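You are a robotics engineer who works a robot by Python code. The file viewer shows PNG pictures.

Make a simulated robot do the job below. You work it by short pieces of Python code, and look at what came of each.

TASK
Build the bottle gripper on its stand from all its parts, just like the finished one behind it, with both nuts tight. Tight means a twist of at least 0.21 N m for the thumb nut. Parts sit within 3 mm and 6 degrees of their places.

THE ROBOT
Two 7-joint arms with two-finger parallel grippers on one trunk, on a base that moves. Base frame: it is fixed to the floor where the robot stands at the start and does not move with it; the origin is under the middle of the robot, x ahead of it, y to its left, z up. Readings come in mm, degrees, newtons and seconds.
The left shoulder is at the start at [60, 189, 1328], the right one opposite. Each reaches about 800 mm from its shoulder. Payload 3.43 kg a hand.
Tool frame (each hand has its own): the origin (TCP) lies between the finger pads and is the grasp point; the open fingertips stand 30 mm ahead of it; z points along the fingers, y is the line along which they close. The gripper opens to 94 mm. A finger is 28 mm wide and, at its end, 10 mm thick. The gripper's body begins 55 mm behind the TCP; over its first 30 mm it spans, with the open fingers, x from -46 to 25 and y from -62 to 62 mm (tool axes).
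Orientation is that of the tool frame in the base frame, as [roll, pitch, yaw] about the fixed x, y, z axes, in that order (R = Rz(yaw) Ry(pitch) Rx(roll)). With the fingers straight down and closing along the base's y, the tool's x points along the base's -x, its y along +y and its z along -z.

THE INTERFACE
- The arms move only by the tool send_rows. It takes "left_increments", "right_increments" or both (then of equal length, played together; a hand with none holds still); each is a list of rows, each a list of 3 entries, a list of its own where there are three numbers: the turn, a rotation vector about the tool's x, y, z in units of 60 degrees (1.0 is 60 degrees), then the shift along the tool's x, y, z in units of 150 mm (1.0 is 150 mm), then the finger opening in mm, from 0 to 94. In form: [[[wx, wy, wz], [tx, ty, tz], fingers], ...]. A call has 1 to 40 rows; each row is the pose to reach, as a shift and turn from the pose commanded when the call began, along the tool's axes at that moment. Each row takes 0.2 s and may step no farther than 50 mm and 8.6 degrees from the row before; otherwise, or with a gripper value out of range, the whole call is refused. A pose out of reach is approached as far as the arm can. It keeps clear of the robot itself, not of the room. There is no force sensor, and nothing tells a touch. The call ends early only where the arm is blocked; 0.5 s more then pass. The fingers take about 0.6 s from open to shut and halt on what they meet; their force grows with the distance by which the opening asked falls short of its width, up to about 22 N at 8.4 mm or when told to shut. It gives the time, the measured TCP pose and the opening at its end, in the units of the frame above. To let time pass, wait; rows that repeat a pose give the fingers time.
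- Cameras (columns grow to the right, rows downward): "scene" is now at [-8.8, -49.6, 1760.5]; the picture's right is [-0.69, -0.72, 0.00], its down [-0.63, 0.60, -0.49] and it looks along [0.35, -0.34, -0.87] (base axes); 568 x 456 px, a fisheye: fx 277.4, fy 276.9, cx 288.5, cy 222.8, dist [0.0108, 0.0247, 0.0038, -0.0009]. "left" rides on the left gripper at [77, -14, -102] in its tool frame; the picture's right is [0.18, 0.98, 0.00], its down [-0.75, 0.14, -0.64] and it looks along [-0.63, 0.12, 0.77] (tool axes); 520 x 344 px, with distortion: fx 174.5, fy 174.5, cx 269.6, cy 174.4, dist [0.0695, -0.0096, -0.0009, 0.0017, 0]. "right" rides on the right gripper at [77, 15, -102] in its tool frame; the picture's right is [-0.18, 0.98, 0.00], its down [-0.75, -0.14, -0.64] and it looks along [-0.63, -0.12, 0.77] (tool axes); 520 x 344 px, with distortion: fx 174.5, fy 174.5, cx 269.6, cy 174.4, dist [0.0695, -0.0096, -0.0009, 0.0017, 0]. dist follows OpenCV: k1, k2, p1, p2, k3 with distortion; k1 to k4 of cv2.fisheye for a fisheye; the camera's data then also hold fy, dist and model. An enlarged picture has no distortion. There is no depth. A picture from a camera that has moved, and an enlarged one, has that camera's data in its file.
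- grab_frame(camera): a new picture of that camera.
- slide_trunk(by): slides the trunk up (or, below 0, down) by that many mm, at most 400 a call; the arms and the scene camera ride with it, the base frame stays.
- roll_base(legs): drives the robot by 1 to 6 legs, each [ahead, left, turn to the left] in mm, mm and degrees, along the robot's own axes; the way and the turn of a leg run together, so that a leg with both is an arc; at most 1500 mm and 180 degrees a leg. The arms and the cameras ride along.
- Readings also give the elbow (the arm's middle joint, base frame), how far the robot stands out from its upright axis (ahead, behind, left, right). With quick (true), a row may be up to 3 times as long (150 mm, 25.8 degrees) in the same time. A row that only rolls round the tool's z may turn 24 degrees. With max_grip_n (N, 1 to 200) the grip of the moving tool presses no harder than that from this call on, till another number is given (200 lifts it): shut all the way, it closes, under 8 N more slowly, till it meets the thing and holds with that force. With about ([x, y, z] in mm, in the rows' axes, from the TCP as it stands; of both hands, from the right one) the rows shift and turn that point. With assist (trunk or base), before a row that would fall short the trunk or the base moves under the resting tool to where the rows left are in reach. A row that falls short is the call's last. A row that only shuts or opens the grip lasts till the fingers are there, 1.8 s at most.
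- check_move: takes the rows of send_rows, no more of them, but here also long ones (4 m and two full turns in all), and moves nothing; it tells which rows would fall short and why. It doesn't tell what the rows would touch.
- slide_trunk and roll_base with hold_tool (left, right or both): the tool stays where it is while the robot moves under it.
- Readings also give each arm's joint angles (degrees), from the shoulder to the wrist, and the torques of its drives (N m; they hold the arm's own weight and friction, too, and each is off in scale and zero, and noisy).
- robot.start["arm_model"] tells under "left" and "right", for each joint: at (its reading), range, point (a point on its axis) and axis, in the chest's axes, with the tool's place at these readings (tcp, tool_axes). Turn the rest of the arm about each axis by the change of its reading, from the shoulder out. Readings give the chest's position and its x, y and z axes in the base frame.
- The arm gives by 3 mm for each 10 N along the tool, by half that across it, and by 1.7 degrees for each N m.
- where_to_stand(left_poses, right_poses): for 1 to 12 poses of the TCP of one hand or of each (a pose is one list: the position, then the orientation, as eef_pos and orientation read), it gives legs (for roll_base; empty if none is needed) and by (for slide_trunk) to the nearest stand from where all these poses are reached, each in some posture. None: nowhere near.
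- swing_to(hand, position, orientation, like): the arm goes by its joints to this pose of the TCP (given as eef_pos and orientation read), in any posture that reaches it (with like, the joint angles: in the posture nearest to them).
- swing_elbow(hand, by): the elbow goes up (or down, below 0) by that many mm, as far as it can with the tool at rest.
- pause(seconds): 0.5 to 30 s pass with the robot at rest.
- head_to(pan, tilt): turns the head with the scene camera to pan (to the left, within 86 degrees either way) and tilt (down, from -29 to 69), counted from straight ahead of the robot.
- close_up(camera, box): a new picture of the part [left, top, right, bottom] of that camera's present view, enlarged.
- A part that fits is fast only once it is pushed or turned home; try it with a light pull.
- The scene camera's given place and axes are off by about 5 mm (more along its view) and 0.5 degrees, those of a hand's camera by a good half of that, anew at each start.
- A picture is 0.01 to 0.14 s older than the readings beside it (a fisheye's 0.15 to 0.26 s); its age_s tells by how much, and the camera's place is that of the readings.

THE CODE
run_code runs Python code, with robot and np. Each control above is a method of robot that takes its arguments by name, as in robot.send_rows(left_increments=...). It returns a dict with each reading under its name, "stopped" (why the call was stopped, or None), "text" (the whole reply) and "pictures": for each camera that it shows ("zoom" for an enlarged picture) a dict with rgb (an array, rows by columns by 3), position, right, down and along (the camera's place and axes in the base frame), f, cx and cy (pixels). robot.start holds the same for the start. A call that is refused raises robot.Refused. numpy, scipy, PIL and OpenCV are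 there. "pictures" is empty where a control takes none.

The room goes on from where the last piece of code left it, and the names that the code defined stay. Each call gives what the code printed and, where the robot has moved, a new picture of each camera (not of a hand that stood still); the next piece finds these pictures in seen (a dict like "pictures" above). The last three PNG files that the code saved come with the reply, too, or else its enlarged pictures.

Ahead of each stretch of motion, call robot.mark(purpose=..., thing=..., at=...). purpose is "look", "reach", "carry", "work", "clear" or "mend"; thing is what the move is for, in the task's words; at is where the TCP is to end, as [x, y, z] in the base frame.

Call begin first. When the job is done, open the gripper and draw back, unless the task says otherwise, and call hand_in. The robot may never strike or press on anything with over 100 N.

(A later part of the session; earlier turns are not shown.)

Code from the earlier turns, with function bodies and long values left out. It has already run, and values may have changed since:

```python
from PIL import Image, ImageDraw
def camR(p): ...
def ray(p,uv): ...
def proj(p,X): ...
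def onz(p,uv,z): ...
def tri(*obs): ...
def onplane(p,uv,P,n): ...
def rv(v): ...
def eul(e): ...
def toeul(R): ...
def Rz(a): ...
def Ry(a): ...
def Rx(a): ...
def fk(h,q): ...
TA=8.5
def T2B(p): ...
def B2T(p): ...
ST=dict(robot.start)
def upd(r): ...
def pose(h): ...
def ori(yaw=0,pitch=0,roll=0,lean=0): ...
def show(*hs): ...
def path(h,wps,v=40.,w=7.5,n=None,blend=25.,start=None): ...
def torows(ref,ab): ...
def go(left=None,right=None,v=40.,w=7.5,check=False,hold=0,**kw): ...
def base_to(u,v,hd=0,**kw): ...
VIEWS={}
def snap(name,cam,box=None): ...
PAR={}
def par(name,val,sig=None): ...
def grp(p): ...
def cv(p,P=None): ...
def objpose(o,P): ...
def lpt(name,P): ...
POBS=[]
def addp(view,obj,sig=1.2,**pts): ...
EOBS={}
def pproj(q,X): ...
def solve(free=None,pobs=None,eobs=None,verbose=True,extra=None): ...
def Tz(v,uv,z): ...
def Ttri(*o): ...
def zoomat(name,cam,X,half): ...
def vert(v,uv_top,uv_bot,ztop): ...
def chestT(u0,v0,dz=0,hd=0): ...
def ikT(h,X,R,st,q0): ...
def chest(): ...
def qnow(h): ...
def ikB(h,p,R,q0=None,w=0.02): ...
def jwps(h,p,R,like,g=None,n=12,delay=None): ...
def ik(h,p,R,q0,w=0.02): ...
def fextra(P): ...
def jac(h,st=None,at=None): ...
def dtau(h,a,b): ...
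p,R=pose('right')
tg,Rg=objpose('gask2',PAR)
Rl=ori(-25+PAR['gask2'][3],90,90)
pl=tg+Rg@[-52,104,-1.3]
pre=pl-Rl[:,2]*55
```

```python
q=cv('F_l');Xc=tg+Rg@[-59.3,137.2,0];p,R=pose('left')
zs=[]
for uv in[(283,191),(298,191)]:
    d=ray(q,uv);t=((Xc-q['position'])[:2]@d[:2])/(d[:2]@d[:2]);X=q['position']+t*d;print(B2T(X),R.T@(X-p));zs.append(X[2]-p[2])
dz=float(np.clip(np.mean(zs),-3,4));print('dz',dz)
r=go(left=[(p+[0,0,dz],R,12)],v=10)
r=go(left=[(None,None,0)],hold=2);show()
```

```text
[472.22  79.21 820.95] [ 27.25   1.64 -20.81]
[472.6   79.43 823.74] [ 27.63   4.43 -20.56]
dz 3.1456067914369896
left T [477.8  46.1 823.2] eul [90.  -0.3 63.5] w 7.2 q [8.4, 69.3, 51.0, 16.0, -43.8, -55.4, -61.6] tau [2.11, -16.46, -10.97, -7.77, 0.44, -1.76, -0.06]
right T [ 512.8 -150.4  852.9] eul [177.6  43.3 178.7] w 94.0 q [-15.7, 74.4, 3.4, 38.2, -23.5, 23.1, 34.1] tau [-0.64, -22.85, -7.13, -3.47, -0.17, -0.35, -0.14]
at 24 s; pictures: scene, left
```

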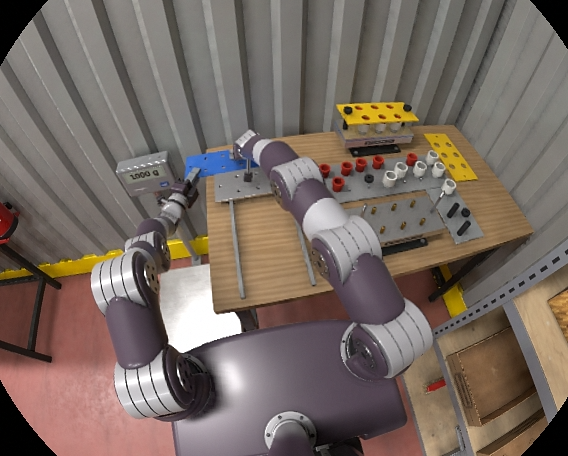

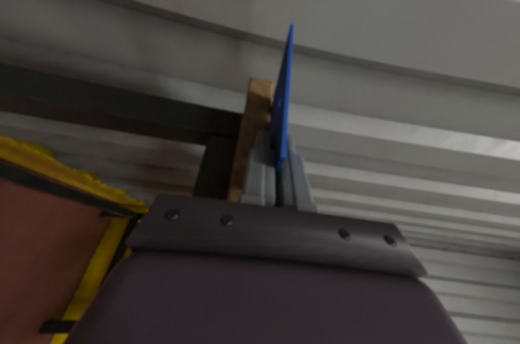

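```python
snap('G_l','left',[235,120,325,215]);zoomat('G_s','scene',[470,50,822],28)
print(r['text'])
```

```text
t: 24.1
left_eef_pos: [836.3, 282.6, 823.2]
left_orientation: [90.0, -0.3, 72.0]
left_gripper_width: 7.2
left_joint angles: [8.4, 69.3, 51.0, 16.0, -43.8, -55.4, -61.6]
left_joint torques: [2.11, -16.46, -10.97, -7.77, 0.44, -1.76, -0.06]
left_elbow: [436.6, 285.1, 995.3]
right_eef_pos: [900.0, 93.4, 852.9]
right_orientation: [177.6, 43.3, -172.8]
right_gripper_width: 94.0
right_joint angles: [-15.7, 74.4, 3.4, 38.2, -23.5, 23.1, 34.1]
right_joint torques: [-0.64, -22.85, -7.13, -3.47, -0.17, -0.35, -0.14]
right_elbow: [520.4, -40.9, 1091.4]
left joints allow a turn about the tool's z of: [110.0, -240.0]
trunk travel left (down, up): [-620.0, 370.0]
robot x, y, heading: [143.7, 12.8, 8.3]
stands out: [787.0, 258.0, 319.0, 269.0]
chest position: [150.7, 12.4, 1049.7]
chest axes: [[0.9895, 0.1443, -0.0024], [-0.1443, 0.9895, -0.0005], [0.0023, 0.0008, 1.0]]
head pan, tilt: [-11.9, 55.1]
at 24 s; pictures: 076_zoom.png, 078_zoom.png
```

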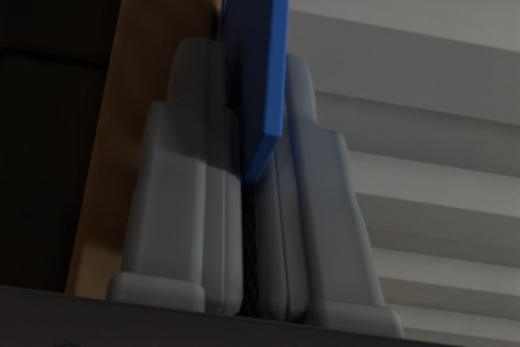

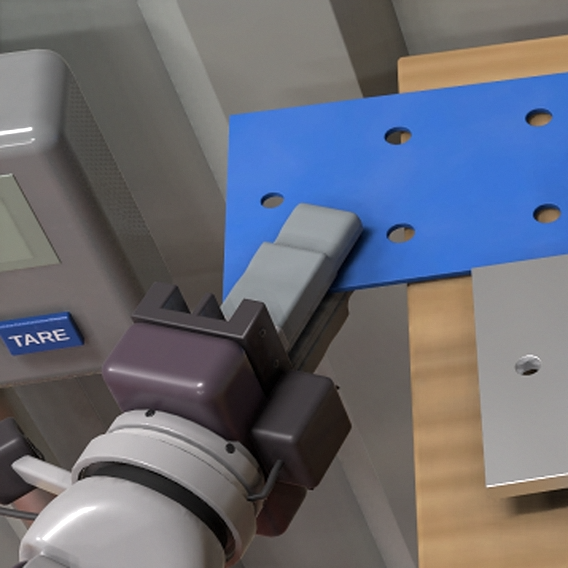

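```python
def hook(uedge,pitch,gap=0,dz=0):
    R=ori(-0.45,pitch);return T2B([uedge+gap,-163-0.008*(uedge-448),842+dz])-R@[13.5,0,21],R
ph,Rh=hook(448,25,gap=6)
robot.mark(purpose='reach',thing='grey plate',at=ph.tolist())
p,R=pose('right');print(B2T(ph))
r=go(right=[(p+Rz(TA)@[-2,-4,14],R,94),(ph+[0,0,14],Rh,94)],v=20,w=5);show('right')
r=go(right=[(ph,Rh,94)],v=8);show()
```

```text
[ 457.36 -163.03  866.74]
right T [ 457.4 -163.4  878.3] eul [179.8  24.8 179.5] w 94.0 q [-15.0, 68.0, 0.0, 43.9, -9.0, 44.2, 20.4] tau [-0.41, -25.49, -8.94, -5.42, -0.17, -0.28, -0.08]
left T [477.8  46.5 823.3] eul [90.  -0.3 63.5] w 7.2 q [8.4, 69.0, 51.2, 16.1, -43.7, -55.5, -61.8] tau [1.85, -15.43, -10.43, -7.08, 0.34, -1.41, -0.07]
right T [ 457.4 -162.3  867.7] eul [-179.5   24.6  179.3] w 94.0 q [-15.2, 69.4, 0.2, 43.0, -10.1, 44.0, 21.6] tau [-0.46, -26.74, -8.58, -5.15, -0.2, -0.36, -0.1]
at 27 s; pictures: scene, right
```

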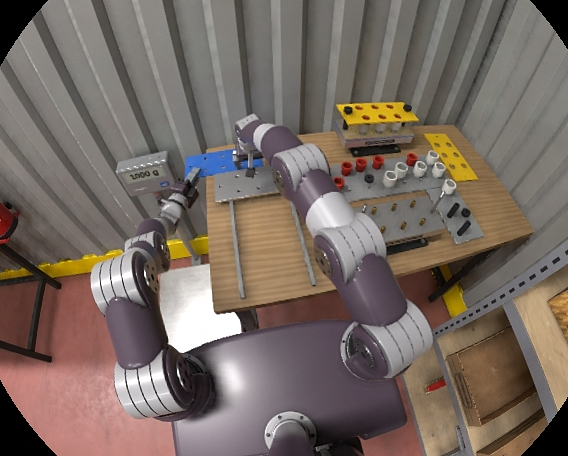

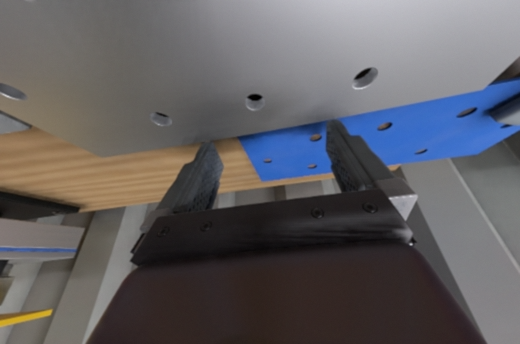

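```python
robot.mark(purpose='work',thing='grey plate',at=hook(130,8)[0].tolist())
p,R=pose('right');pL_,RL_=pose('left')
r=go(right=[hook(445,25)+(94,)],v=6)
wr=[hook(u,pt)+(94,) for u,pt in[(350,21),(240,14),(130,8)]]
r=go(right=wr,left=[(pL_+[0,0,60],RL_,0)],v=20);show()
snap('H_s','scene',[205,215,335,330]);snap('H_sg','scene',[165,120,295,220]);
```

```text
left T [479.3  45.5 882.5] eul [89.8  0.1 63.6] w 7.2 q [8.5, 54.9, 57.8, 21.6, -44.7, -54.3, -59.9] tau [2.03, -15.53, -10.86, -7.01, 0.36, -1.56, 0.02]
right T [ 136.7 -160.6  863.2] eul [-179.9    7.8  179.7] w 94.0 q [-27.3, 15.0, 27.8, 110.9, -11.1, 19.5, 37.7] tau [-0.15, -12.97, -6.25, -2.86, 0.02, 0.02, -0.15]
at 32 s; pictures: scene, right, left, 084_zoom.png, 085_zoom.png
```

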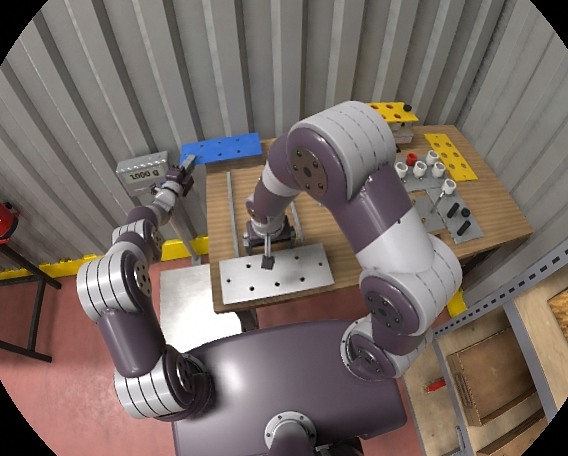

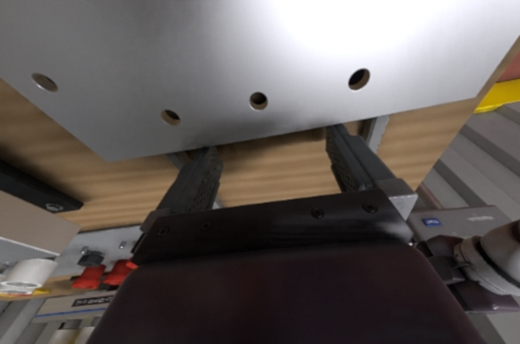

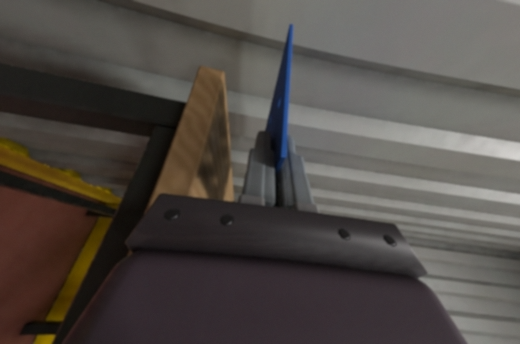

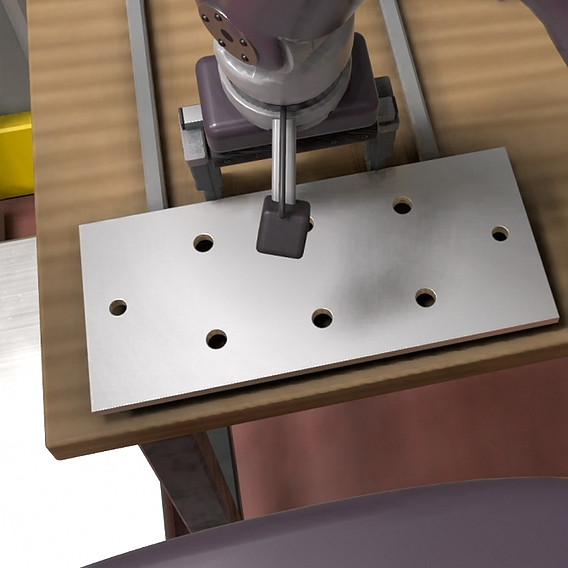

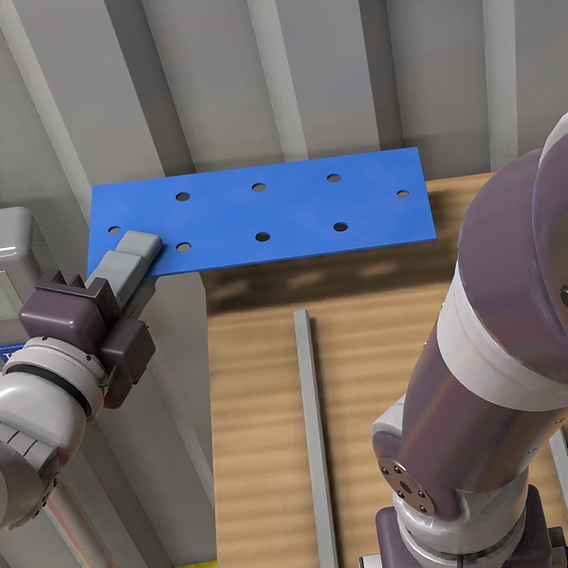

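```python
par('grey2',[70,-163,842,0],[50,50,1,20])
addp('H_s','grey2',cFL=(79,225),cNL=(92,411),cNR=(559,318),cFR=(504,147),sL=(118,307.5),sR=(499.5,233.5),hFL=(203.5,242),hFR=(402,205),hNL=(217,339),hNM=(322,317.5),hNR=(425.5,297.5))
par('gask3',[528,-60,880,-1.4,0,0],[5,5,20,5,10,10])
addp('H_sg','gask3',cFL=(92,186),cFR=(417,147),cNR=(437,237),sL=(114,230.5),sR=(403,194),hFL=(183,196.5),hFM=(259,187),hFR=(334,178),hNL=(183.5,247),hNM=(263,236.5),hNR=(340.5,226.5))
solve(free=['grey2','gask3'],pobs=POBS[-2:])
print('table front',Tz('H_s',[(50,449),(568,348),(300,398)],820))
print('batten ends',Tz('A_s_bat',[(180,441),(201,438),(490,376),(510,372)],833.5))
print('mat corner',Tz('A_s_gk',(309,340),823))
```

```text
grey2 [  66.18 -160.46  841.59   -0.45] +- [0.41 0.22 0.78 0.12]
gask3 [526.57 -57.   882.38  -0.72   0.16   0.53] +- [2.29 0.35 1.83 0.41 0.57 0.38]
rms [('H_s', 0.4), ('H_sg', 0.3)] []
table front [[  -1.17    6.08  820.  ]
 [  -6.64 -302.18  820.  ]
 [  -2.43 -139.14  820.  ]]
batten ends [[  21.66  -64.63  833.5 ]
 [  20.78  -76.4   833.5 ]
 [  19.95 -243.52  833.5 ]
 [  19.73 -255.3   833.5 ]]
mat corner [ 424.47 -334.71  823.  ]
at 32 s; pictures: none, as the robot has not moved
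```

```python
p,R=pose('right');U=Rz(TA)[:,0];V=Rz(TA)[:,1];UP=np.array([0,0,1.])
robot.mark(purpose='work',thing='grey plate',at=(p-36*U).tolist())
r=go(right=[(p-36*U,R,94)],v=8)
p,R=pose('right')
robot.mark(purpose='clear',thing='grey plate',at=(p+12*U+50*UP).tolist())
r=go(right=[(p+6*U+3*UP,R,94),(p+15*U+50*UP,R,94)],v=20);show('right')
snap('I_s','scene',[205,235,345,345]);
```

```text
right T [ 116.7 -161.2  914.7] eul [-180.     7.9  179.6] w 94.0 q [-28.9, 6.6, 24.4, 115.6, -8.6, 26.6, 36.5] tau [-0.39, -10.93, -5.99, -3.4, -0.13, 0.0, -0.1]
at 35 s; pictures: scene, right, 089_zoom.png
```

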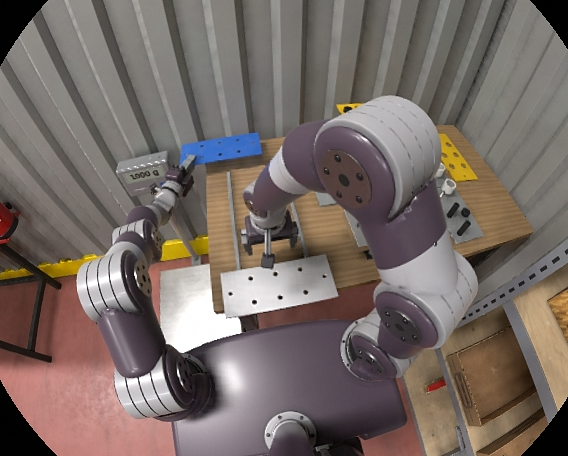

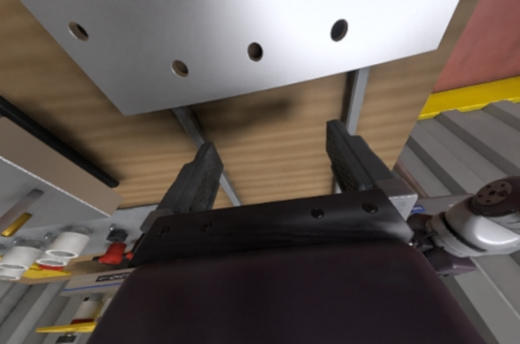

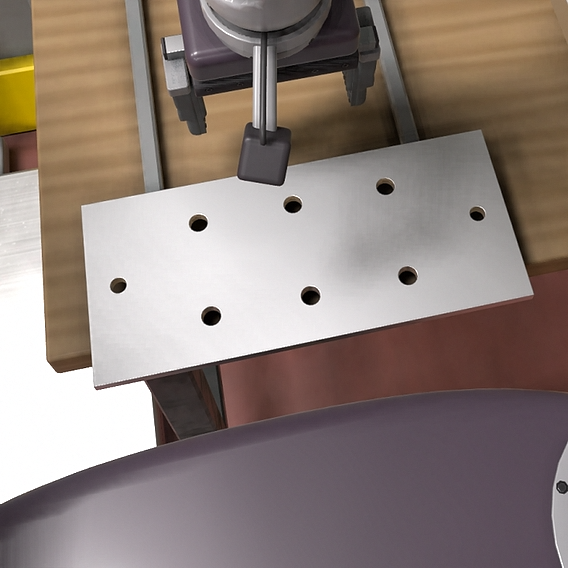

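```python
par('grey3',[30,-161,842,0],[50,50,1,20])
addp('I_s','grey3',cFL=(81,206),cNL=(94,387),cNR=(534,294),cFR=(481,130),sL=(118,285.5),sR=(477.5,213),hFL=(198.5,223),hFM=(292.5,204),hFR=(385.5,186),hNL=(211.5,315.5),hNM=(310.5,295.5),hNR=(407.5,275.5))
solve(free=['grey3'],pobs=POBS[-1:])
for st in[(-520,-200,-280),(-520,-200,-130),(-500,-230,-130)]:
    print(st)
    for h,X,R,q0 in[('left',[74,-407,902],ori(-25.5,90,90),[-40,70,30,50,30,-60,-100]),('left',[74,-407,1010],ori(-25.5,90,90),[-40,70,30,50,30,-60,-100]),
                ('right',[-35,-160,838],ori(0,90,-90),[-45,70,30,90,50,-80,90]),('right',[-100,-160,838],ori(0,90,-90),[-45,70,30,90,50,-80,90]),('right',[62,-480,1020],ori(0,90,-90),[0,60,30,90,0,-80,90]),('right',[62,-480,905],ori(0,90,-90),[0,60,30,90,0,-80,90]),('right',[60,-580,1120],ori(0,22),[20,50,10,60,0,30,0])]:
        q,e=ikT(h,X,R,st,q0);c,Rc=chestT(*st);pts=fk(h,q)[2];print(' ',h,X,q.round(0),round(e,1),'elbow',pts[3].round(0),'wrist',pts[5].round(0))
```

```text
grey3 [  30.5  -160.65  842.     -0.29] +- [0.38 0.22 0.8  0.12]
rms [('I_s', 0.2)] []
(-520, -200, -280)
  left [74, -407, 902] [ -41.   55.   33.   59.   19.  -58. -100.] 0.0 elbow [276.  -1.  61.] wrist [ 409. -119. -146.]
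  left [74, -407, 1010] [ -41.   40.   31.   67.   21.  -50. -104.] 0.0 elbow [255.  17. 142.] wrist [ 409. -119.  -38.]
  right [-35, -160, 838] [-46.  65.  14. 106.  46. -93. -86.] 0.0 elbow [272.  33.  63.] wrist [ 280.   40. -210.]
  right [-100, -160, 838] [-55.  64.  17. 113.  56. -97. -79.] 0.0 elbow [231.  64.  61.] wrist [ 215.   40. -210.]
  right [62, -480, 1020] [ 16.  26.  25. 111. -17. -72. -85.] 0.0 elbow [ 263. -247.  218.] wrist [ 377. -280.  -28.]
  right [62, -480, 905] [ 16.  44.  31. 100. -16. -85. -88.] 0.0 elbow [ 320. -263.  123.] wrist [ 377. -280. -143.]
  right [60, -580, 1120] [ 23.  35. -11.  76.  10.  54. -27.] 22.0 elbow [ 231. -261.  261.] wrist [ 482. -369.  246.]
(-520, -200, -130)
  left [74, -407, 902] [ -41.   89.   23.   36.   19.  -59. -100.] 0.0 elbow [278.  -4. -86.] wrist [ 409. -119. -296.]
  left [74, -407, 1010] [ -41.   63.   32.   54.   18.  -60. -100.] 0.0 elbow [281.  -6.  24.] wrist [ 409. -119. -188.]
  right [-35, -160, 838] [-46.  95.  11.  79.  46. -93. -87.] 0.0 elbow [269.  29. -88.] wrist [ 280.   40. -360.]
  right [-100, -160, 838] [-56.  93.  14.  85.  56. -97. -80.] 0.0 elbow [228.  60. -88.] wrist [ 215.   40. -360.]
  right [62, -480, 1020] [ 16.  50.  32.  95. -16. -87. -89.] 0.0 elbow [ 331. -266.   90.] wrist [ 377. -280. -178.]
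  right [62, -480, 905] [ 16.  73.  31.  77. -16. -90. -90.] 0.0 elbow [ 344. -270.  -22.] wrist [ 377. -280. -293.]
  right [60, -580, 1120] [ 23.  35.  12.  72.  13.  41. -32.] 0.0 elbow [ 271. -279.  213.] wrist [ 503. -380.  112.]
(-500, -230, -130)
  left [74, -407, 902] [-40.  80.  31.  45.  16. -67. -96.] 0.0 elbow [281.   3. -63.] wrist [ 389.  -89. -296.]
  left [74, -407, 1010] [-40.  56.  38.  61.  16. -66. -97.] 0.0 elbow [278.   5.  43.] wrist [ 389.  -89. -188.]
  right [-35, -160, 838] [-52.  95.   9.  77.  52. -91. -88.] 0.0 elbow [245.  51. -88.] wrist [ 260.   70. -360.]
  right [-100, -160, 838] [-62.  94.  12.  83.  62. -94. -82.] 0.0 elbow [199.  79. -87.] wrist [ 195.   70. -360.]
  right [62, -480, 1020] [ 12.  48.  34. 100. -12. -92. -90.] 0.0 elbow [ 333. -245.   94.] wrist [ 357. -250. -178.]
  right [62, -480, 905] [ 12.  71.  33.  81. -12. -95. -91.] 0.0 elbow [ 348. -248.  -20.] wrist [ 357. -250. -293.]
  right [60, -580, 1120] [ 21.  29.  15.  80.  13.  37. -30.] 0.0 elbow [ 255. -262.  232.] wrist [ 483. -350.  112.]
at 35 s; pictures: none, as the robot has not moved
```

```python
tg,Rg=objpose('gask3',PAR);pl_,Rl_=pose('left')
GH=(Rl_.T@(tg-pl_),Rl_.T@Rg) # gasket in hand
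def handfor(H,t,R): 
    Rh=R@H[1].T;return t-Rh@H[0],Rh
ts,Rs=objpose('stand',PAR)
pt,Rt=handfor(GH,ts+[0,0,104],Rs);print(B2T(pt),toeul(Rz(-TA)@Rt))
robot.mark(purpose='carry',thing='gasket',at=pt.tolist())
r=go(left=[(pl_+[0,0,125]-20*U,Rl_,0)],v=30)
r=base_to(-520,-200);show();print(B2T(ST['chest position']),ST['robot x, y, heading'],ST['stands out'])
wr=jwps('right',T2B([-10,-550,1075]),ori(0,90,-90),[20,20,25,115,-20,-70,-85],g=20,delay={4:(0.45,1)})
print([B2T(w[0]).round(0).tolist() for w in wr])
r=go(left=[(pt+[0,0,15],Rt,0),(pt,Rt,0)],right=wr,check=True)
```

```text
[  78.53 -408.34  991.29] [89.43  0.51 63.82]
left T [ 183.9  -30.1 1008.6] eul [89.8 -0.1 63.8] w 7.2 q [8.7, 26.1, 68.3, 33.6, -48.4, -50.1, -54.0] tau [1.71, -13.24, -12.27, -8.14, 0.39, -1.36, 0.06]
right T [-157.3 -239.6  914.4] eul [ 179.9    8.  -179.8] w 94.0 q [-28.9, 6.9, 24.6, 115.7, -8.8, 26.0, 36.7] tau [0.03, -10.68, -5.88, -3.51, 0.01, -0.06, -0.14]
[-514.32 -202.1  1052.5 ] [-110.8, -107.6, 8.6] [733.0, 256.0, 319.0, 278.0]
right q1 [ 34.  13.  24. 122. -36. -72. -78.] err 0.0
[[-126.0, -254.0, 917.0], [-94.0, -273.0, 921.0], [-65.0, -297.0, 928.0], [-38.0, -326.0, 937.0], [-16.0, -359.0, 950.0], [0.0, -392.0, 965.0], [11.0, -423.0, 981.0], [17.0, -452.0, 999.0], [18.0, -480.0, 1017.0], [13.0, -506.0, 1036.0], [4.0, -529.0, 1056.0], [-10.0, -550.0, 1075.0]]
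19 every row is in reach
at 39 s; pictures: scene, right, left
```

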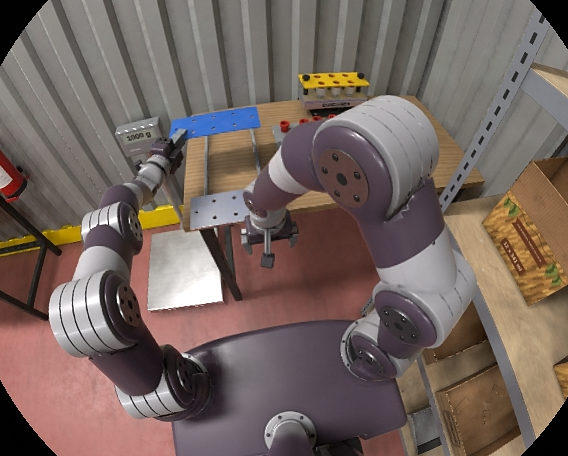

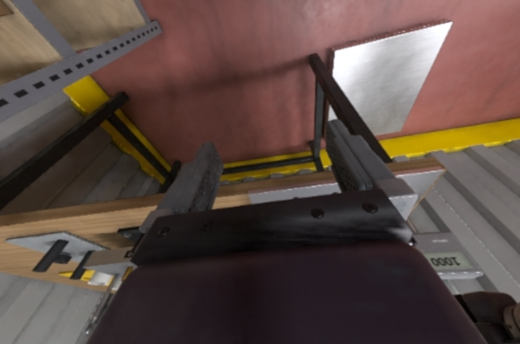

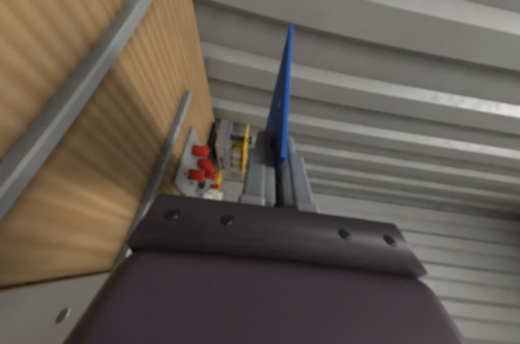

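```python
wr=jwps('right',T2B([-45,-560,1030]),ori(0,90,-90),[34,20,25,122,-36,-75,-78],g=20,delay={4:(0.45,1)})
print([B2T(w[0]).round(0).tolist() for w in wr])
r=go(left=[(pt+[0,0,15]+20*V,Rt,0),(pt,Rt,0)],right=wr,check=True)
if 'every row' in r['text']:
    r=go(left=[(pt+[0,0,15]+20*V,Rt,0),(pt,Rt,0)],right=wr);show()
    zoomat('J_s','scene',[126,-511,960],48);zoomat('J_l','left',[126,-470,960],90);zoomat('J_r','right',[126,-511,960],110)
```

```text
right q1 [ 40.  18.  27. 125. -40. -82. -84.] err 0.0
[[-126.0, -257.0, 912.0], [-95.0, -279.0, 912.0], [-67.0, -307.0, 914.0], [-43.0, -339.0, 919.0], [-24.0, -376.0, 927.0], [-10.0, -411.0, 938.0], [-3.0, -442.0, 950.0], [-1.0, -470.0, 963.0], [-5.0, -496.0, 978.0], [-13.0, -520.0, 994.0], [-27.0, -541.0, 1012.0], [-45.0, -560.0, 1030.0]]
19 every row is in reach
left T [  78.9 -408.5  989.7] eul [89.7  0.5 63.9] w 7.2 q [-41.2, 29.7, 68.5, 30.3, 22.9, -41.3, -107.2] tau [1.88, -13.91, -12.56, -8.09, -0.2, -1.64, 0.0]
right T [ -46.5 -560.9 1031.3] eul [-90.3   0.  -90.3] w 20.1 q [40.1, -5.3, 59.4, 105.0, -41.6, -73.8, -76.4] tau [-0.58, -10.71, -6.98, -3.11, 0.27, -0.94, -0.09]
at 44 s; pictures: scene, right, left, 098_zoom.png, 100_zoom.png, 102_zoom.png
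```

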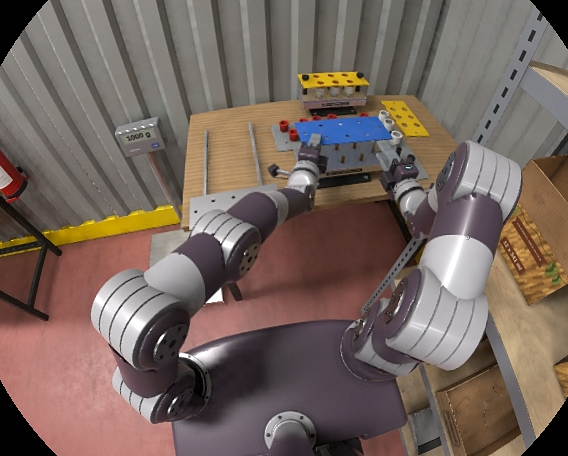

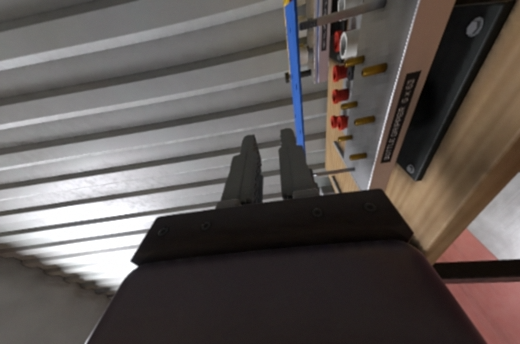

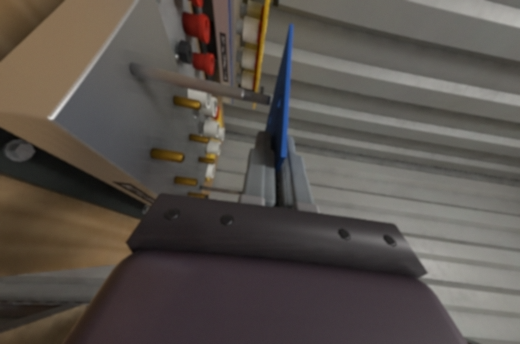

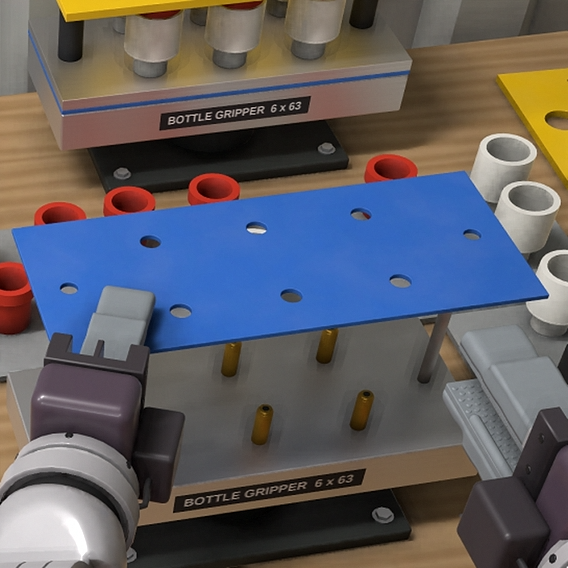

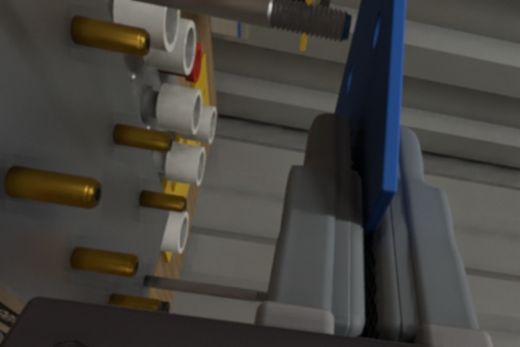

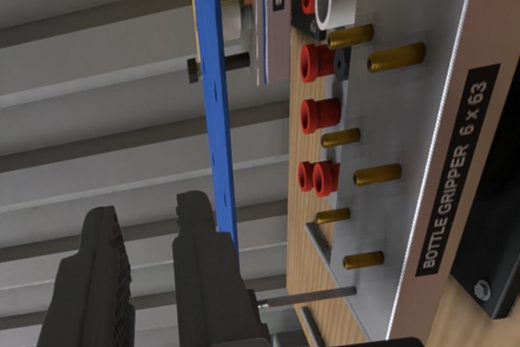

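```python
from scipy.ndimage import map_coordinates, gaussian_filter
SC={'blue':lambda I:I[...,2]-I[...,0],'brass':lambda I:(I[...,0]+I[...,1])/2-I[...,2],'red':lambda I:I[...,0]-(I[...,1]+I[...,2])/2,
    'white':lambda I:I.min(-1),'black':lambda I:-I.max(-1),'any':None}
def c_seg(A,B,out,n=14):
    A=np.array(A,float);B=np.array(B,float);a=np.linspace(.04,.96,n)[:,None];T=(B-A)/np.linalg.norm(B-A)
    return A+a*(B-A),np.tile(T,(n,1)),np.tile(np.array(out,float),(n,1))
def c_circ(c,r,sgn=1,n=20,a0=0,a1=360):
    a=np.radians(a0+(np.arange(n)+.5)/n*(a1-a0));d=np.c_[np.cos(a),np.sin(a),0*a]
    return np.array(c,float)+r*d,np.c_[-d[:,1],d[:,0],0*a],sgn*d
def c_sil(c,r,z0,z1,cam,n=6):
    d=(cam-np.array(c,float))[:2];D=np.linalg.norm(d);a=np.arctan2(d[1],d[0]);b=np.arccos(min(r/D,1));o=[]
    for s in(1,-1):
        e=np.array([np.cos(a+s*b),np.sin(a+s*b),0]);o.append(c_seg(np.array(c)+r*e+[0,0,z0],np.array(c)+r*e+[0,0,z1],e,n))
    return cat(o)
def cat(o): return tuple(np.concatenate([x[i] for x in o]) for i in range(3))
def onobj(obj,loc):
    def fn(P,q):
        t,R=objpose(obj,P);X,T,O=loc(P,R.T@(q['position']-t));return X@R.T+t,T@R.T,O@R.T
    return fn
def measure(key,view,fn,col='any',w=4,thr=4,sig=1.0,mask=None):
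    q=cv(view);I=q['rgb'].astype(float);X,T,O=fn(PAR,q);uv=pproj(q,X)
    t=pproj(q,X+0.2*T)-uv;t/=np.linalg.norm(t,axis=1)[:,None]+1e-12;n=np.c_[-t[:,1],t[:,0]]
    n*=np.sign(((pproj(q,X+0.2*O)-uv)*n).sum(1)+1e-12)[:,None]
    ch=[gaussian_filter(I[...,k],.7) for k in range(3)] if SC[col] is None else [gaussian_filter(SC[col](I),.7)]
    s=np.arange(-w-1,w+1.01,.25);H,W=I.shape[:2];idx=[];M=[]
    for i in range(len(X)):
        if not(w+3<uv[i,0]<W-w-3 and w+3<uv[i,1]<H-w-3): continue
        if mask is not None and not mask(uv[i]): continue
        pr=np.array([np.mean([map_coordinates(c,[uv[i,1]+s*n[i,1]+k*t[i,1],uv[i,0]+s*n[i,0]+k*t[i,0]],order=1) for k in(-1,0,1)],0) for c in ch])
        g=(pr[:,8:]-pr[:,:-8])/2;g=np.sqrt((g**2).mean(0)) if SC[col] is None else -g[0];ss=s[4:-4]
        j=np.argmax(g*(1-0.4*(ss/w)**2))
        while 0<j<len(g)-1 and max(g[j-1],g[j+1])>g[j]: j+=1 if g[j+1]>g[j-1] else -1
        if g[j]<thr or j<1 or j>len(g)-2: continue
        lo,hi=max(0,j-5),min(len(g),j+6);ww=np.clip(g[lo:hi]-0.7*g[j],0,None)
        idx.append(i);M.append(uv[i]+n[i]*(ww@ss[lo:hi])/ww.sum())
    e=dict(view=view,fn=fn,idx=np.array(idx,int),uv=np.array(M).reshape(-1,2),n=n[idx],sig=sig,args=(key,view,fn,col),kw=dict(thr=thr,sig=sig,mask=mask))
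    EOBS[key]=e;return e
def fit(specs,free,ws=(8,4,2.5),pobs=(),also=(),verbose=True,extra=None):
    for k,w in enumerate(ws):
        E=[measure(s[0]+'_%d'%i+s[3] if False else (s[0],s[3]),s[0],s[1],s[2],w=w,**(s[4] if len(s)>4 else {})) for i,s in enumerate(specs)]
        E=[e for e in E if len(e['idx'])]
        solve(free=free,pobs=list(pobs),eobs=E+list(also),verbose=verbose and k==len(ws)-1,extra=extra)
    return E
def overlay(view,E,fname,sc=2,crop=None):
    q=cv(view);im=Image.fromarray(q['rgb'].astype(np.uint8));im=im.resize((im.width*sc,im.height*sc),Image.BICUBIC);d=ImageDraw.Draw(im)
    for e in E:
        if e['view']!=view: continue
        for u in (pproj(q,e['fn'](PAR,q)[0])+.5)*sc-.5: d.ellipse([u[0]-1,u[1]-1,u[0]+1,u[1]+1],fill=(0,255,0))
        for u in (e['uv']+.5)*sc-.5: d.point([(u[0],u[1]),(u[0]+1,u[1]),(u[0],u[1]+1)],fill=(255,0,255))
    if crop: im=im.crop([c*sc for c in crop])
    im.save(fname)
par('rad',[5,4],[.3,.3]);par('r_gask',[6.2,5.2,3.0],[.4,.4,.3]);par('r_grey',[6.3,5.2,8.0],[.4,.4,.3]);par('r_yel',[14,5.2,4.5],[.5,.4,.5])
HOLES=['hNL','hNM','hNR','hFL','hFM','hFR']
def L_nip(names=HOLES): return lambda P,cam:cat([c_sil(lpt(h,P),P['rad'][0],5,21,cam,5) for h in names])
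def L_stud(names=('sL','sR'),z0=10,z1=70): return lambda P,cam:cat([c_sil(lpt(h,P),P['rad'][1],z0,z1,cam,12) for h in names])
def L_holes(rk,names=HOLES+['sL','sR'],bottom=False): return lambda P,cam:cat([c_circ(lpt(h,P)-[0,0,P[rk][2]*bottom],P[rk][int(h[0]=='s')],-1,16) for h in names])
def L_outline(rk):
    "silhouette of a plate"
    def f(P,cam):
        p,W,L,e=P['dim'];th=P[rk][2];o=[]
        for A,B,out in[((-W,-L),(-W,L),(-1,0)),((W,-L),(W,L),(1,0)),((-W,L),(W,L),(0,1)),((-W,-L),(W,-L),(0,-1))]:
            facing=(cam[:2]-A)@np.array(out)>0;above=cam[2]>-th/2
            z=-th if facing==above else 0
            o.append(c_seg(A+(z,),B+(z,),out+(0.6*(1 if z==0 else -1)*100,) if abs(cam[2])<80 else out+(0,),30 if out[0] else 14))
        return cat(o)
    return f
zoomat('J_l2','left',[126,-393,950],85);zoomat('J_r2','right',[126,-628,950],70)
pl_,Rl_=pose('left')
def setpose(name,t,R,sig):
    e=toeul(Rz(-TA)@R);par(name,list(B2T(t))+[e[2],e[1],e[0]],sig)
setpose('gask4',pl_+Rl_@GH[0],Rl_@GH[1],[3,3,3,2,2,2])
def vg(*vs): return sorted({grp(VIEWS[v]) for v in vs})
specs=[('J_s',onobj('gask4',L_outline('r_gask')),'blue','out'),('J_s',onobj('stand',L_nip(['hNM','hNR','hFM','hFR'])),'brass','nip'),
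 ('J_l',onobj('stand',L_nip()),'brass','nip'),('J_r',onobj('stand',L_nip()),'brass','nip'),('J_l2',onobj('stand',L_nip(['hNL','hFL','hFM'])),'brass','nip'),('J_r2',onobj('stand',L_nip(['hNR','hFR'])),'brass','nip'),
 ('J_l2',onobj('gask4',L_outline('r_gask')),'blue','out'),('J_r2',onobj('gask4',L_outline('r_gask')),'blue','out'),('J_r',onobj('gask4',L_outline('r_gask')),'blue','out')]
E=fit(specs,['gask4','rad']+vg('J_s','J_l','J_r'),ws=(10,5,3))
for g in vg('J_s','J_l','J_r'): print(g,PAR[g])
overlay('J_s',E,'o1.png');overlay('J_l2',E,'o2.png');overlay('J_r2',E,'o3.png')
```

```text
gask4 [ 126.8  -512.17  993.13   -0.52    0.44   -0.2 ] +- [0.47 0.17 0.42 0.11 0.06 0.07]
rad [4.61 4.  ] +- [0.04 0.3 ]
rms [] [('J_s', 81, 0.13), ('J_s', 40, 0.15), ('J_l', 51, 0.29), ('J_r', 57, 0.26), ('J_l2', 20, 0.23), ('J_r2', 20, 0.38), ('J_l2', 26, 0.15), ('J_r2', 31, 0.18), ('J_r', 35, 0.16)]
g_left_44.10 [-0.1   0.07 -0.24  0.03  0.01  0.  ]
g_right_44.10 [ 0.27 -0.27  0.28  0.04 -0.04  0.02]
g_scene_44.10 [-0.17 -0.14 -0.24  0.01  0.01 -0.04]
at 44 s; pictures: o1.png, o2.png, o3.png
```

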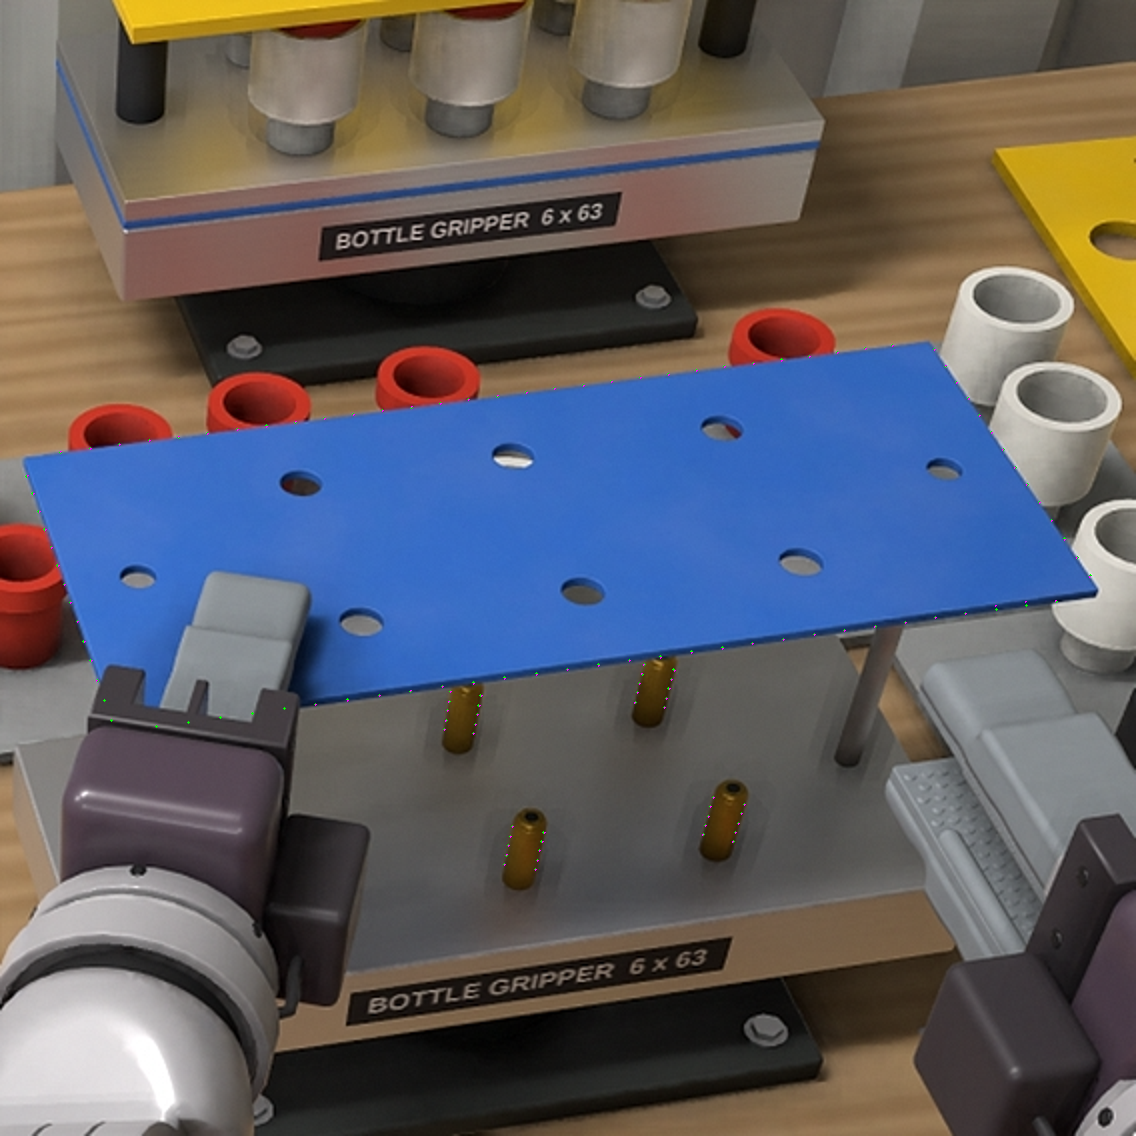

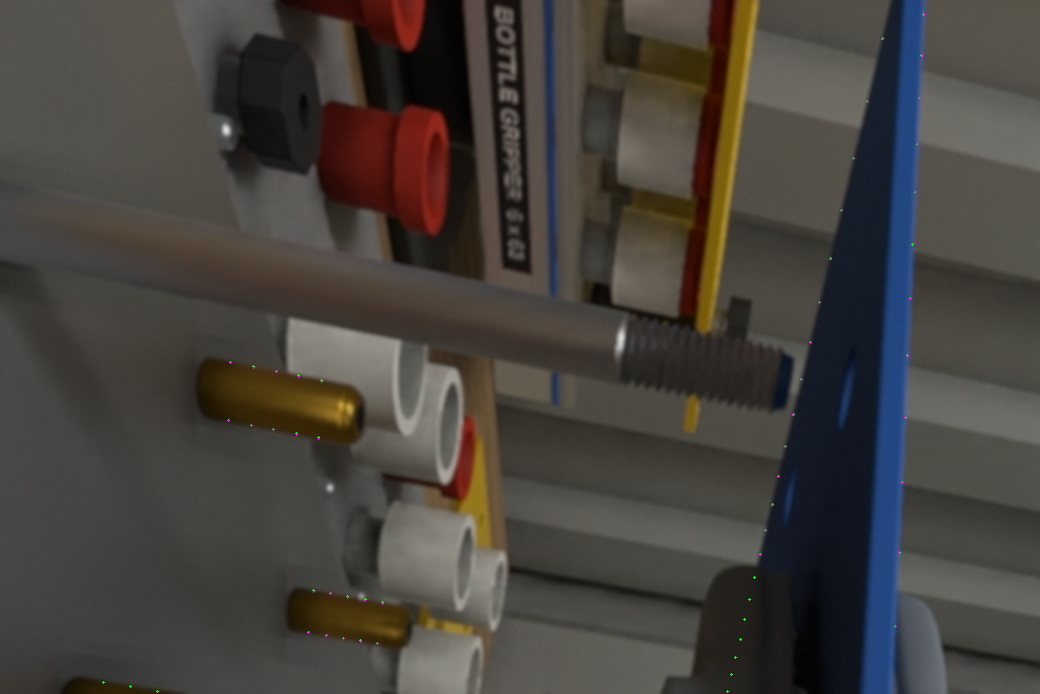

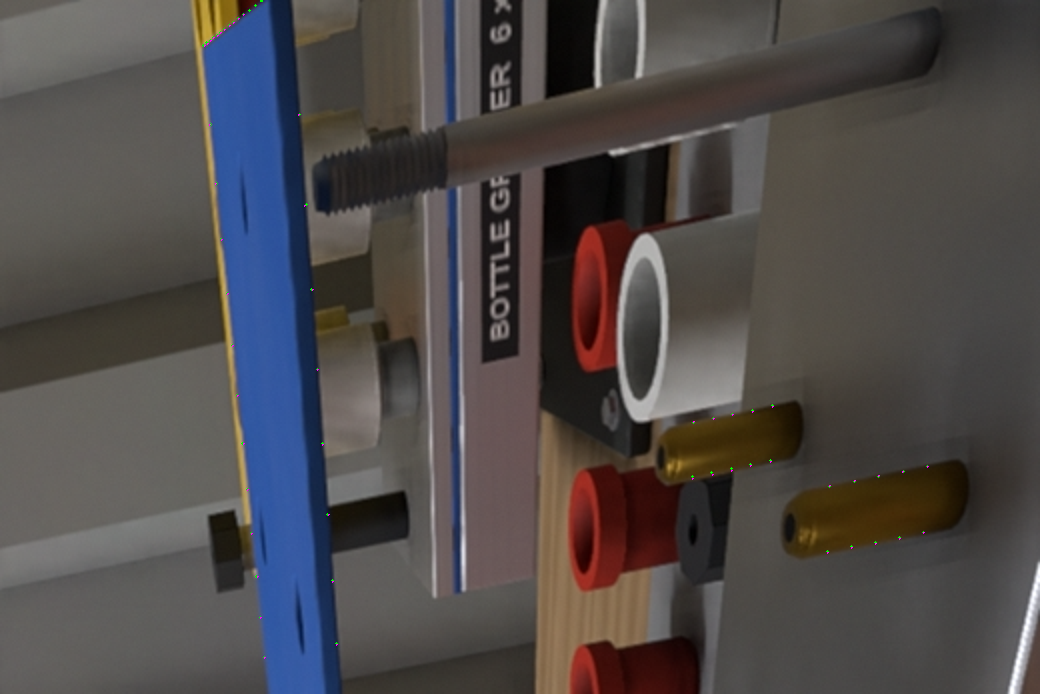

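```python
_lpt=lpt
def lpt(name,P):
    if name[0]=='u': return _lpt('s'+name[1:],P)-[0,0,P['r_gask'][2]]
    return _lpt(name,P)
addp('J_l2','gask4',uL=(423.3,194.3));addp('J_l2','stand',tL=(393,191),nFL=(179.5,208),nFM=(204,315))
addp('J_r2','gask4',sR=(121.3,97));addp('J_r2','stand',tR=(159,93.5),nNR=(394.5,264),nFR=(330,228.5))
addp('J_s','gask4',sL=(68.7,288.3),sR=(472,234.3),hFL=(150,241.5),hFM=(256,227.7),hFR=(360.3,213.8),hNL=(180.5,310.7),hNM=(291,295.5),hNR=(400,280.6),sig=.7)
addp('J_s','stand',nNM=(265.5,408.5),nNR=(366,394),sig=.7)
specs+=[('J_l2',onobj('stand',L_stud(['sL'],30,65)),'any','stud'),('J_r2',onobj('stand',L_stud(['sR'],45,68)),'any','stud'),('J_s',onobj('stand',L_stud(['sR'],8,38)),'any','stud')]
import time;t0=time.time()
E=fit(specs,[k for k in PAR if k not in('r_grey','r_yel')],ws=(3,),pobs=POBS,extra=fextra);print(time.time()-t0)
```

```text
cam_scene [-1.39  1.2  12.86 -0.27 -0.19  0.16] +- [0.89 0.96 0.74 0.06 0.06 0.06]
cam_left [-1.6  -0.91 -0.39 -0.08 -0.16 -0.43] +- [0.37 0.42 0.49 0.08 0.08 0.07]
cam_right [-0.6   0.89 -3.13 -0.08  0.09  0.14] +- [0.39 0.46 0.54 0.08 0.06 0.07]
dim [ 63.    59.38 137.4  117.99] +- [0.01 0.11 0.12 0.09]
hts [25.05 91.93 27.25] +- [0.39 0.43 0.87]
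stand [ 125.74 -510.49  889.26   -0.49] +- [0.4  0.34 0.56 0.06]
grey [ 388.63 -162.82  842.25   -0.46] +- [0.66 0.44 0.68 0.1 ]
gask [ 524.73 -216.45  822.78   -0.64] +- [0.73 0.49 0.67 0.14]
mod_y [ 519.1  -613.37  966.24   -0.45] +- [1.28 0.86 1.05 0.18]
mod_g [ 515.16 -613.17  900.72   -1.87] +- [2.64 1.44 2.39 0.28]
yel [ 404.04 -933.07  827.34  -93.25] +- [1.44 1.49 1.6  0.14]
tip [13.39 28.5 ] +- [0.25 0.48]
gask2 [527.91 -59.28 822.51  -1.41] +- [0.95 0.66 0.53 0.28]
grey2 [  65.98 -160.27  841.96   -0.46] +- [1.18 1.12 0.85 0.15]
gask3 [526.53 -56.91 882.56  -0.76   0.23   0.46] +- [2.45 1.34 2.16 0.42 0.58 0.39]
grey3 [  30.16 -160.28  842.32   -0.29] +- [1.18 1.14 0.85 0.15]
rad [4.62 4.03] +- [0.04 0.04]
r_gask [6.2  5.2  2.92] +- [0.4  0.4  0.12]
gask4 [ 127.44 -512.16  992.6    -0.62    0.39   -0.3 ] +- [0.49 0.36 0.41 0.1  0.08 0.06]
rms [('stand', 0.8), ('l1', 0.7), ('r1', 0.6), ('A_s_stand', 0.6), ('A_r_stand', 0.5), ('A_l_stand', 0.6), ('leftp', 0.6), ('r2', 0.3), ('A_s_pl', 0.4), ('A_l_pl', 0.4), ('A_r_pl', 0.4), ('leftp', 0.9), ('r2', 0.4), ('A_s_pl', 0.6), ('A_l_pl', 0.5), ('model', 0.9), ('A_l_model', 0.6), ('model', 1.2), ('A_l_model', 1.3), ('B_r_gk', 0.3), ('B_s_pl', 0.4), ('B_s_pl', 0.4), ('B_s_mat2', 1.7), ('B_s_yel', 0.5), ('parts', 0.6), ('E_s', 0.4), ('E_l', 0.5), ('E_s', 0.5), ('H_s', 0.3), ('H_sg', 0.2), ('I_s', 0.2), ('J_l2', 1.2), ('J_l2', 0.5), ('J_r2', 1.1), ('J_r2', 0.4), ('J_s', 0.8), ('J_s', 0.7)] [('J_s', 81, 0.2), ('J_s', 40, 0.28), ('J_l', 51, 0.2), ('J_r', 57, 0.26), ('J_l2', 20, 0.24), ('J_r2', 20, 0.36), ('J_l2', 26, 0.2), ('J_r2', 31, 0.2), ('J_r', 35, 0.19), ('J_l2', 15, 0.26), ('J_r2', 24, 0.36), ('J_s', 21, 0.1)]
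17.729422092437744
at 44 s; pictures: none, as the robot has not moved
```

```python
def moved(h,t0,R0,t1,R1):
    p,R=pose(h);dR=R1@R0.T;return t1+dR@(p-t0),dR@R
ts,Rs=objpose('stand',PAR);tg,Rg=objpose('gask4',PAR)
p1,R1=moved('left',tg,Rg,ts+[0,0,96.5]+0.3*U,Rs)
r=go(left=[(p1,R1,0)],v=4,hold=1);show('left')
zoomat('K_s','scene',[126,-511,960],48);zoomat('K_l','left',[126,-393,950],85);zoomat('K_r','right',[126,-628,950],70)
setpose('gask5',ts+[0,0,96.5],Rs,[3,3,3,2,2,2])
def L_through(rk):
    "edge of what is seen through the holes"
    def f(P,cam):
        o=[]
        for h in HOLES+['sL','sR']:
            c=lpt(h,P);a=np.degrees(np.arctan2(*(cam-c)[1::-1]));r=P[rk][int(h[0]=='s')]
            o+=[c_circ(c,r,-1,6,a-55,a+55),c_circ(c-[0,0,P[rk][2]],r,-1,6,a+125,a+235)]
        return cat(o)
    return f
specs=[('K_s',onobj('gask5',L_outline('r_gask')),'blue','out'),('K_s',onobj('gask5',L_through('r_gask')),'blue','holes'),('K_s',onobj('stand',L_nip(['hNM','hNR','hFM','hFR'])),'brass','nip'),
 ('K_l',onobj('stand',L_nip(['hNL','hFL','hFM'])),'brass','nip'),('K_r',onobj('stand',L_nip(['hNR','hFR'])),'brass','nip'),
 ('K_l',onobj('gask5',L_outline('r_gask')),'blue','out'),('K_r',onobj('gask5',L_outline('r_gask')),'blue','out'),
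 ('K_l',onobj('stand',L_stud(['sL'],30,65)),'any','stud'),('K_r',onobj('stand',L_stud(['sR'],45,68)),'any','stud'),('K_s',onobj('stand',L_stud(['sR'],8,38)),'any','stud')]
E=fit(specs,['gask5','r_gask']+vg('K_s','K_l','K_r'),ws=(7,4,3));print(PAR['stand'])
```

```text
left T [  76.2 -406.8  984.2] eul [89.4  0.1 64. ] w 7.2 q [-41.3, 30.1, 69.0, 30.3, 22.4, -42.4, -106.9] tau [2.08, -13.99, -12.25, -8.16, -0.28, -1.72, 0.05]
gask5 [ 126.34 -510.81  986.23   -0.68    0.08   -0.11] +- [0.38 0.12 0.42 0.1  0.06 0.07]
r_gask [6.53 5.51 3.31] +- [0.12 0.18 0.11]
rms [] [('K_s', 81, 0.14), ('K_s', 96, 0.16), ('K_s', 32, 0.15), ('K_l', 1, 0.02), ('K_r', 20, 0.41), ('K_l', 24, 0.17), ('K_r', 31, 0.11), ('K_l', 2, 0.47), ('K_r', 23, 0.44), ('K_s', 21, 0.23)]
[ 125.74 -510.49  889.26   -0.49]
at 45 s; pictures: scene, left, 110_zoom.png, 112_zoom.png, 114_zoom.png
```

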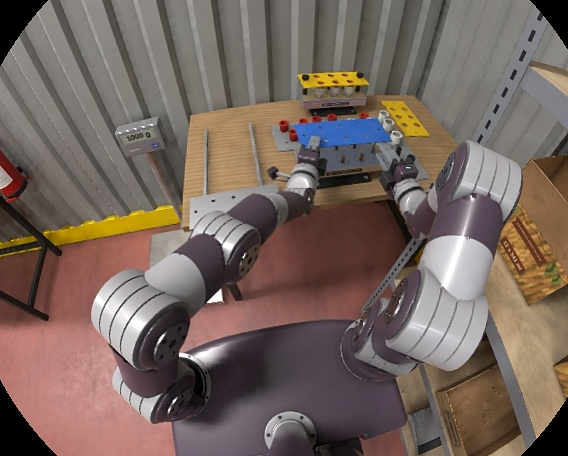

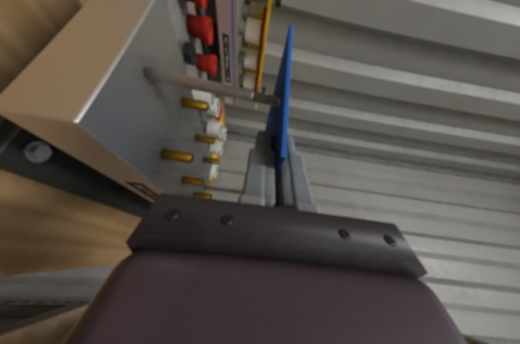

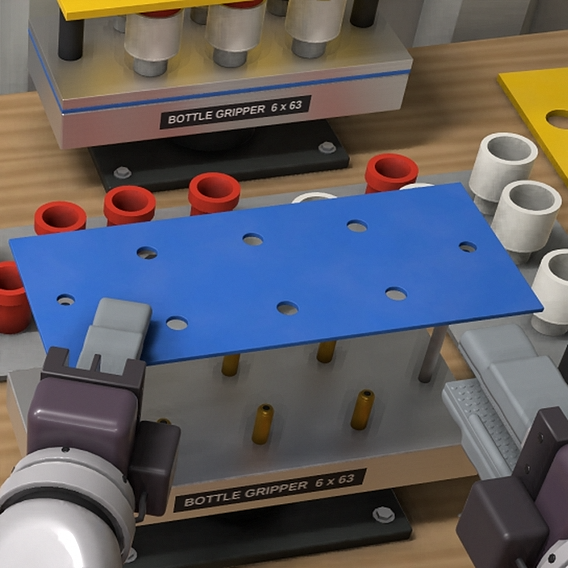

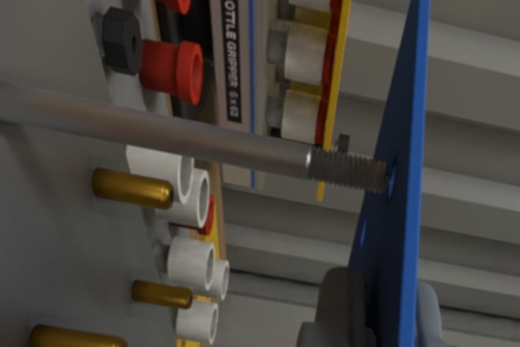

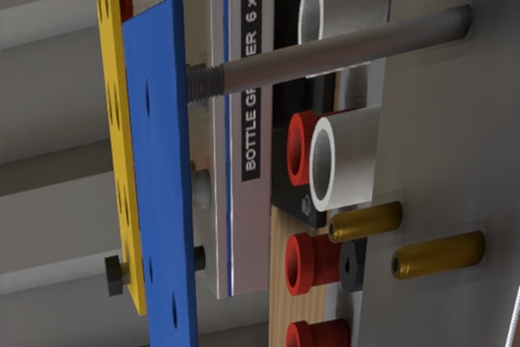

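```python
tg,Rg=objpose('gask5',PAR)
p1,R1=moved('left',tg,Rg,ts+[0,0,95.5]+0.1*U,Rs)
robot.mark(purpose='carry',thing='gasket',at=(p1-[0,0,74]).tolist())
r=go(left=[(p1,R1,0),(p1-[0,0,14],R1,0)],v=4);show('left')
zoomat('L_s','scene',[126,-511,950],48);zoomat('L_r','right',[126,-628,950],70);
```

```text
left T [  75.3 -408.   969.5] eul [89.1 -0.1 64.3] w 7.2 q [-41.6, 31.9, 69.5, 28.6, 23.1, -43.4, -107.6] tau [1.87, -14.6, -12.16, -7.81, -0.19, -1.62, -0.03]
at 47 s; pictures: scene, left, 118_zoom.png, 120_zoom.png
```

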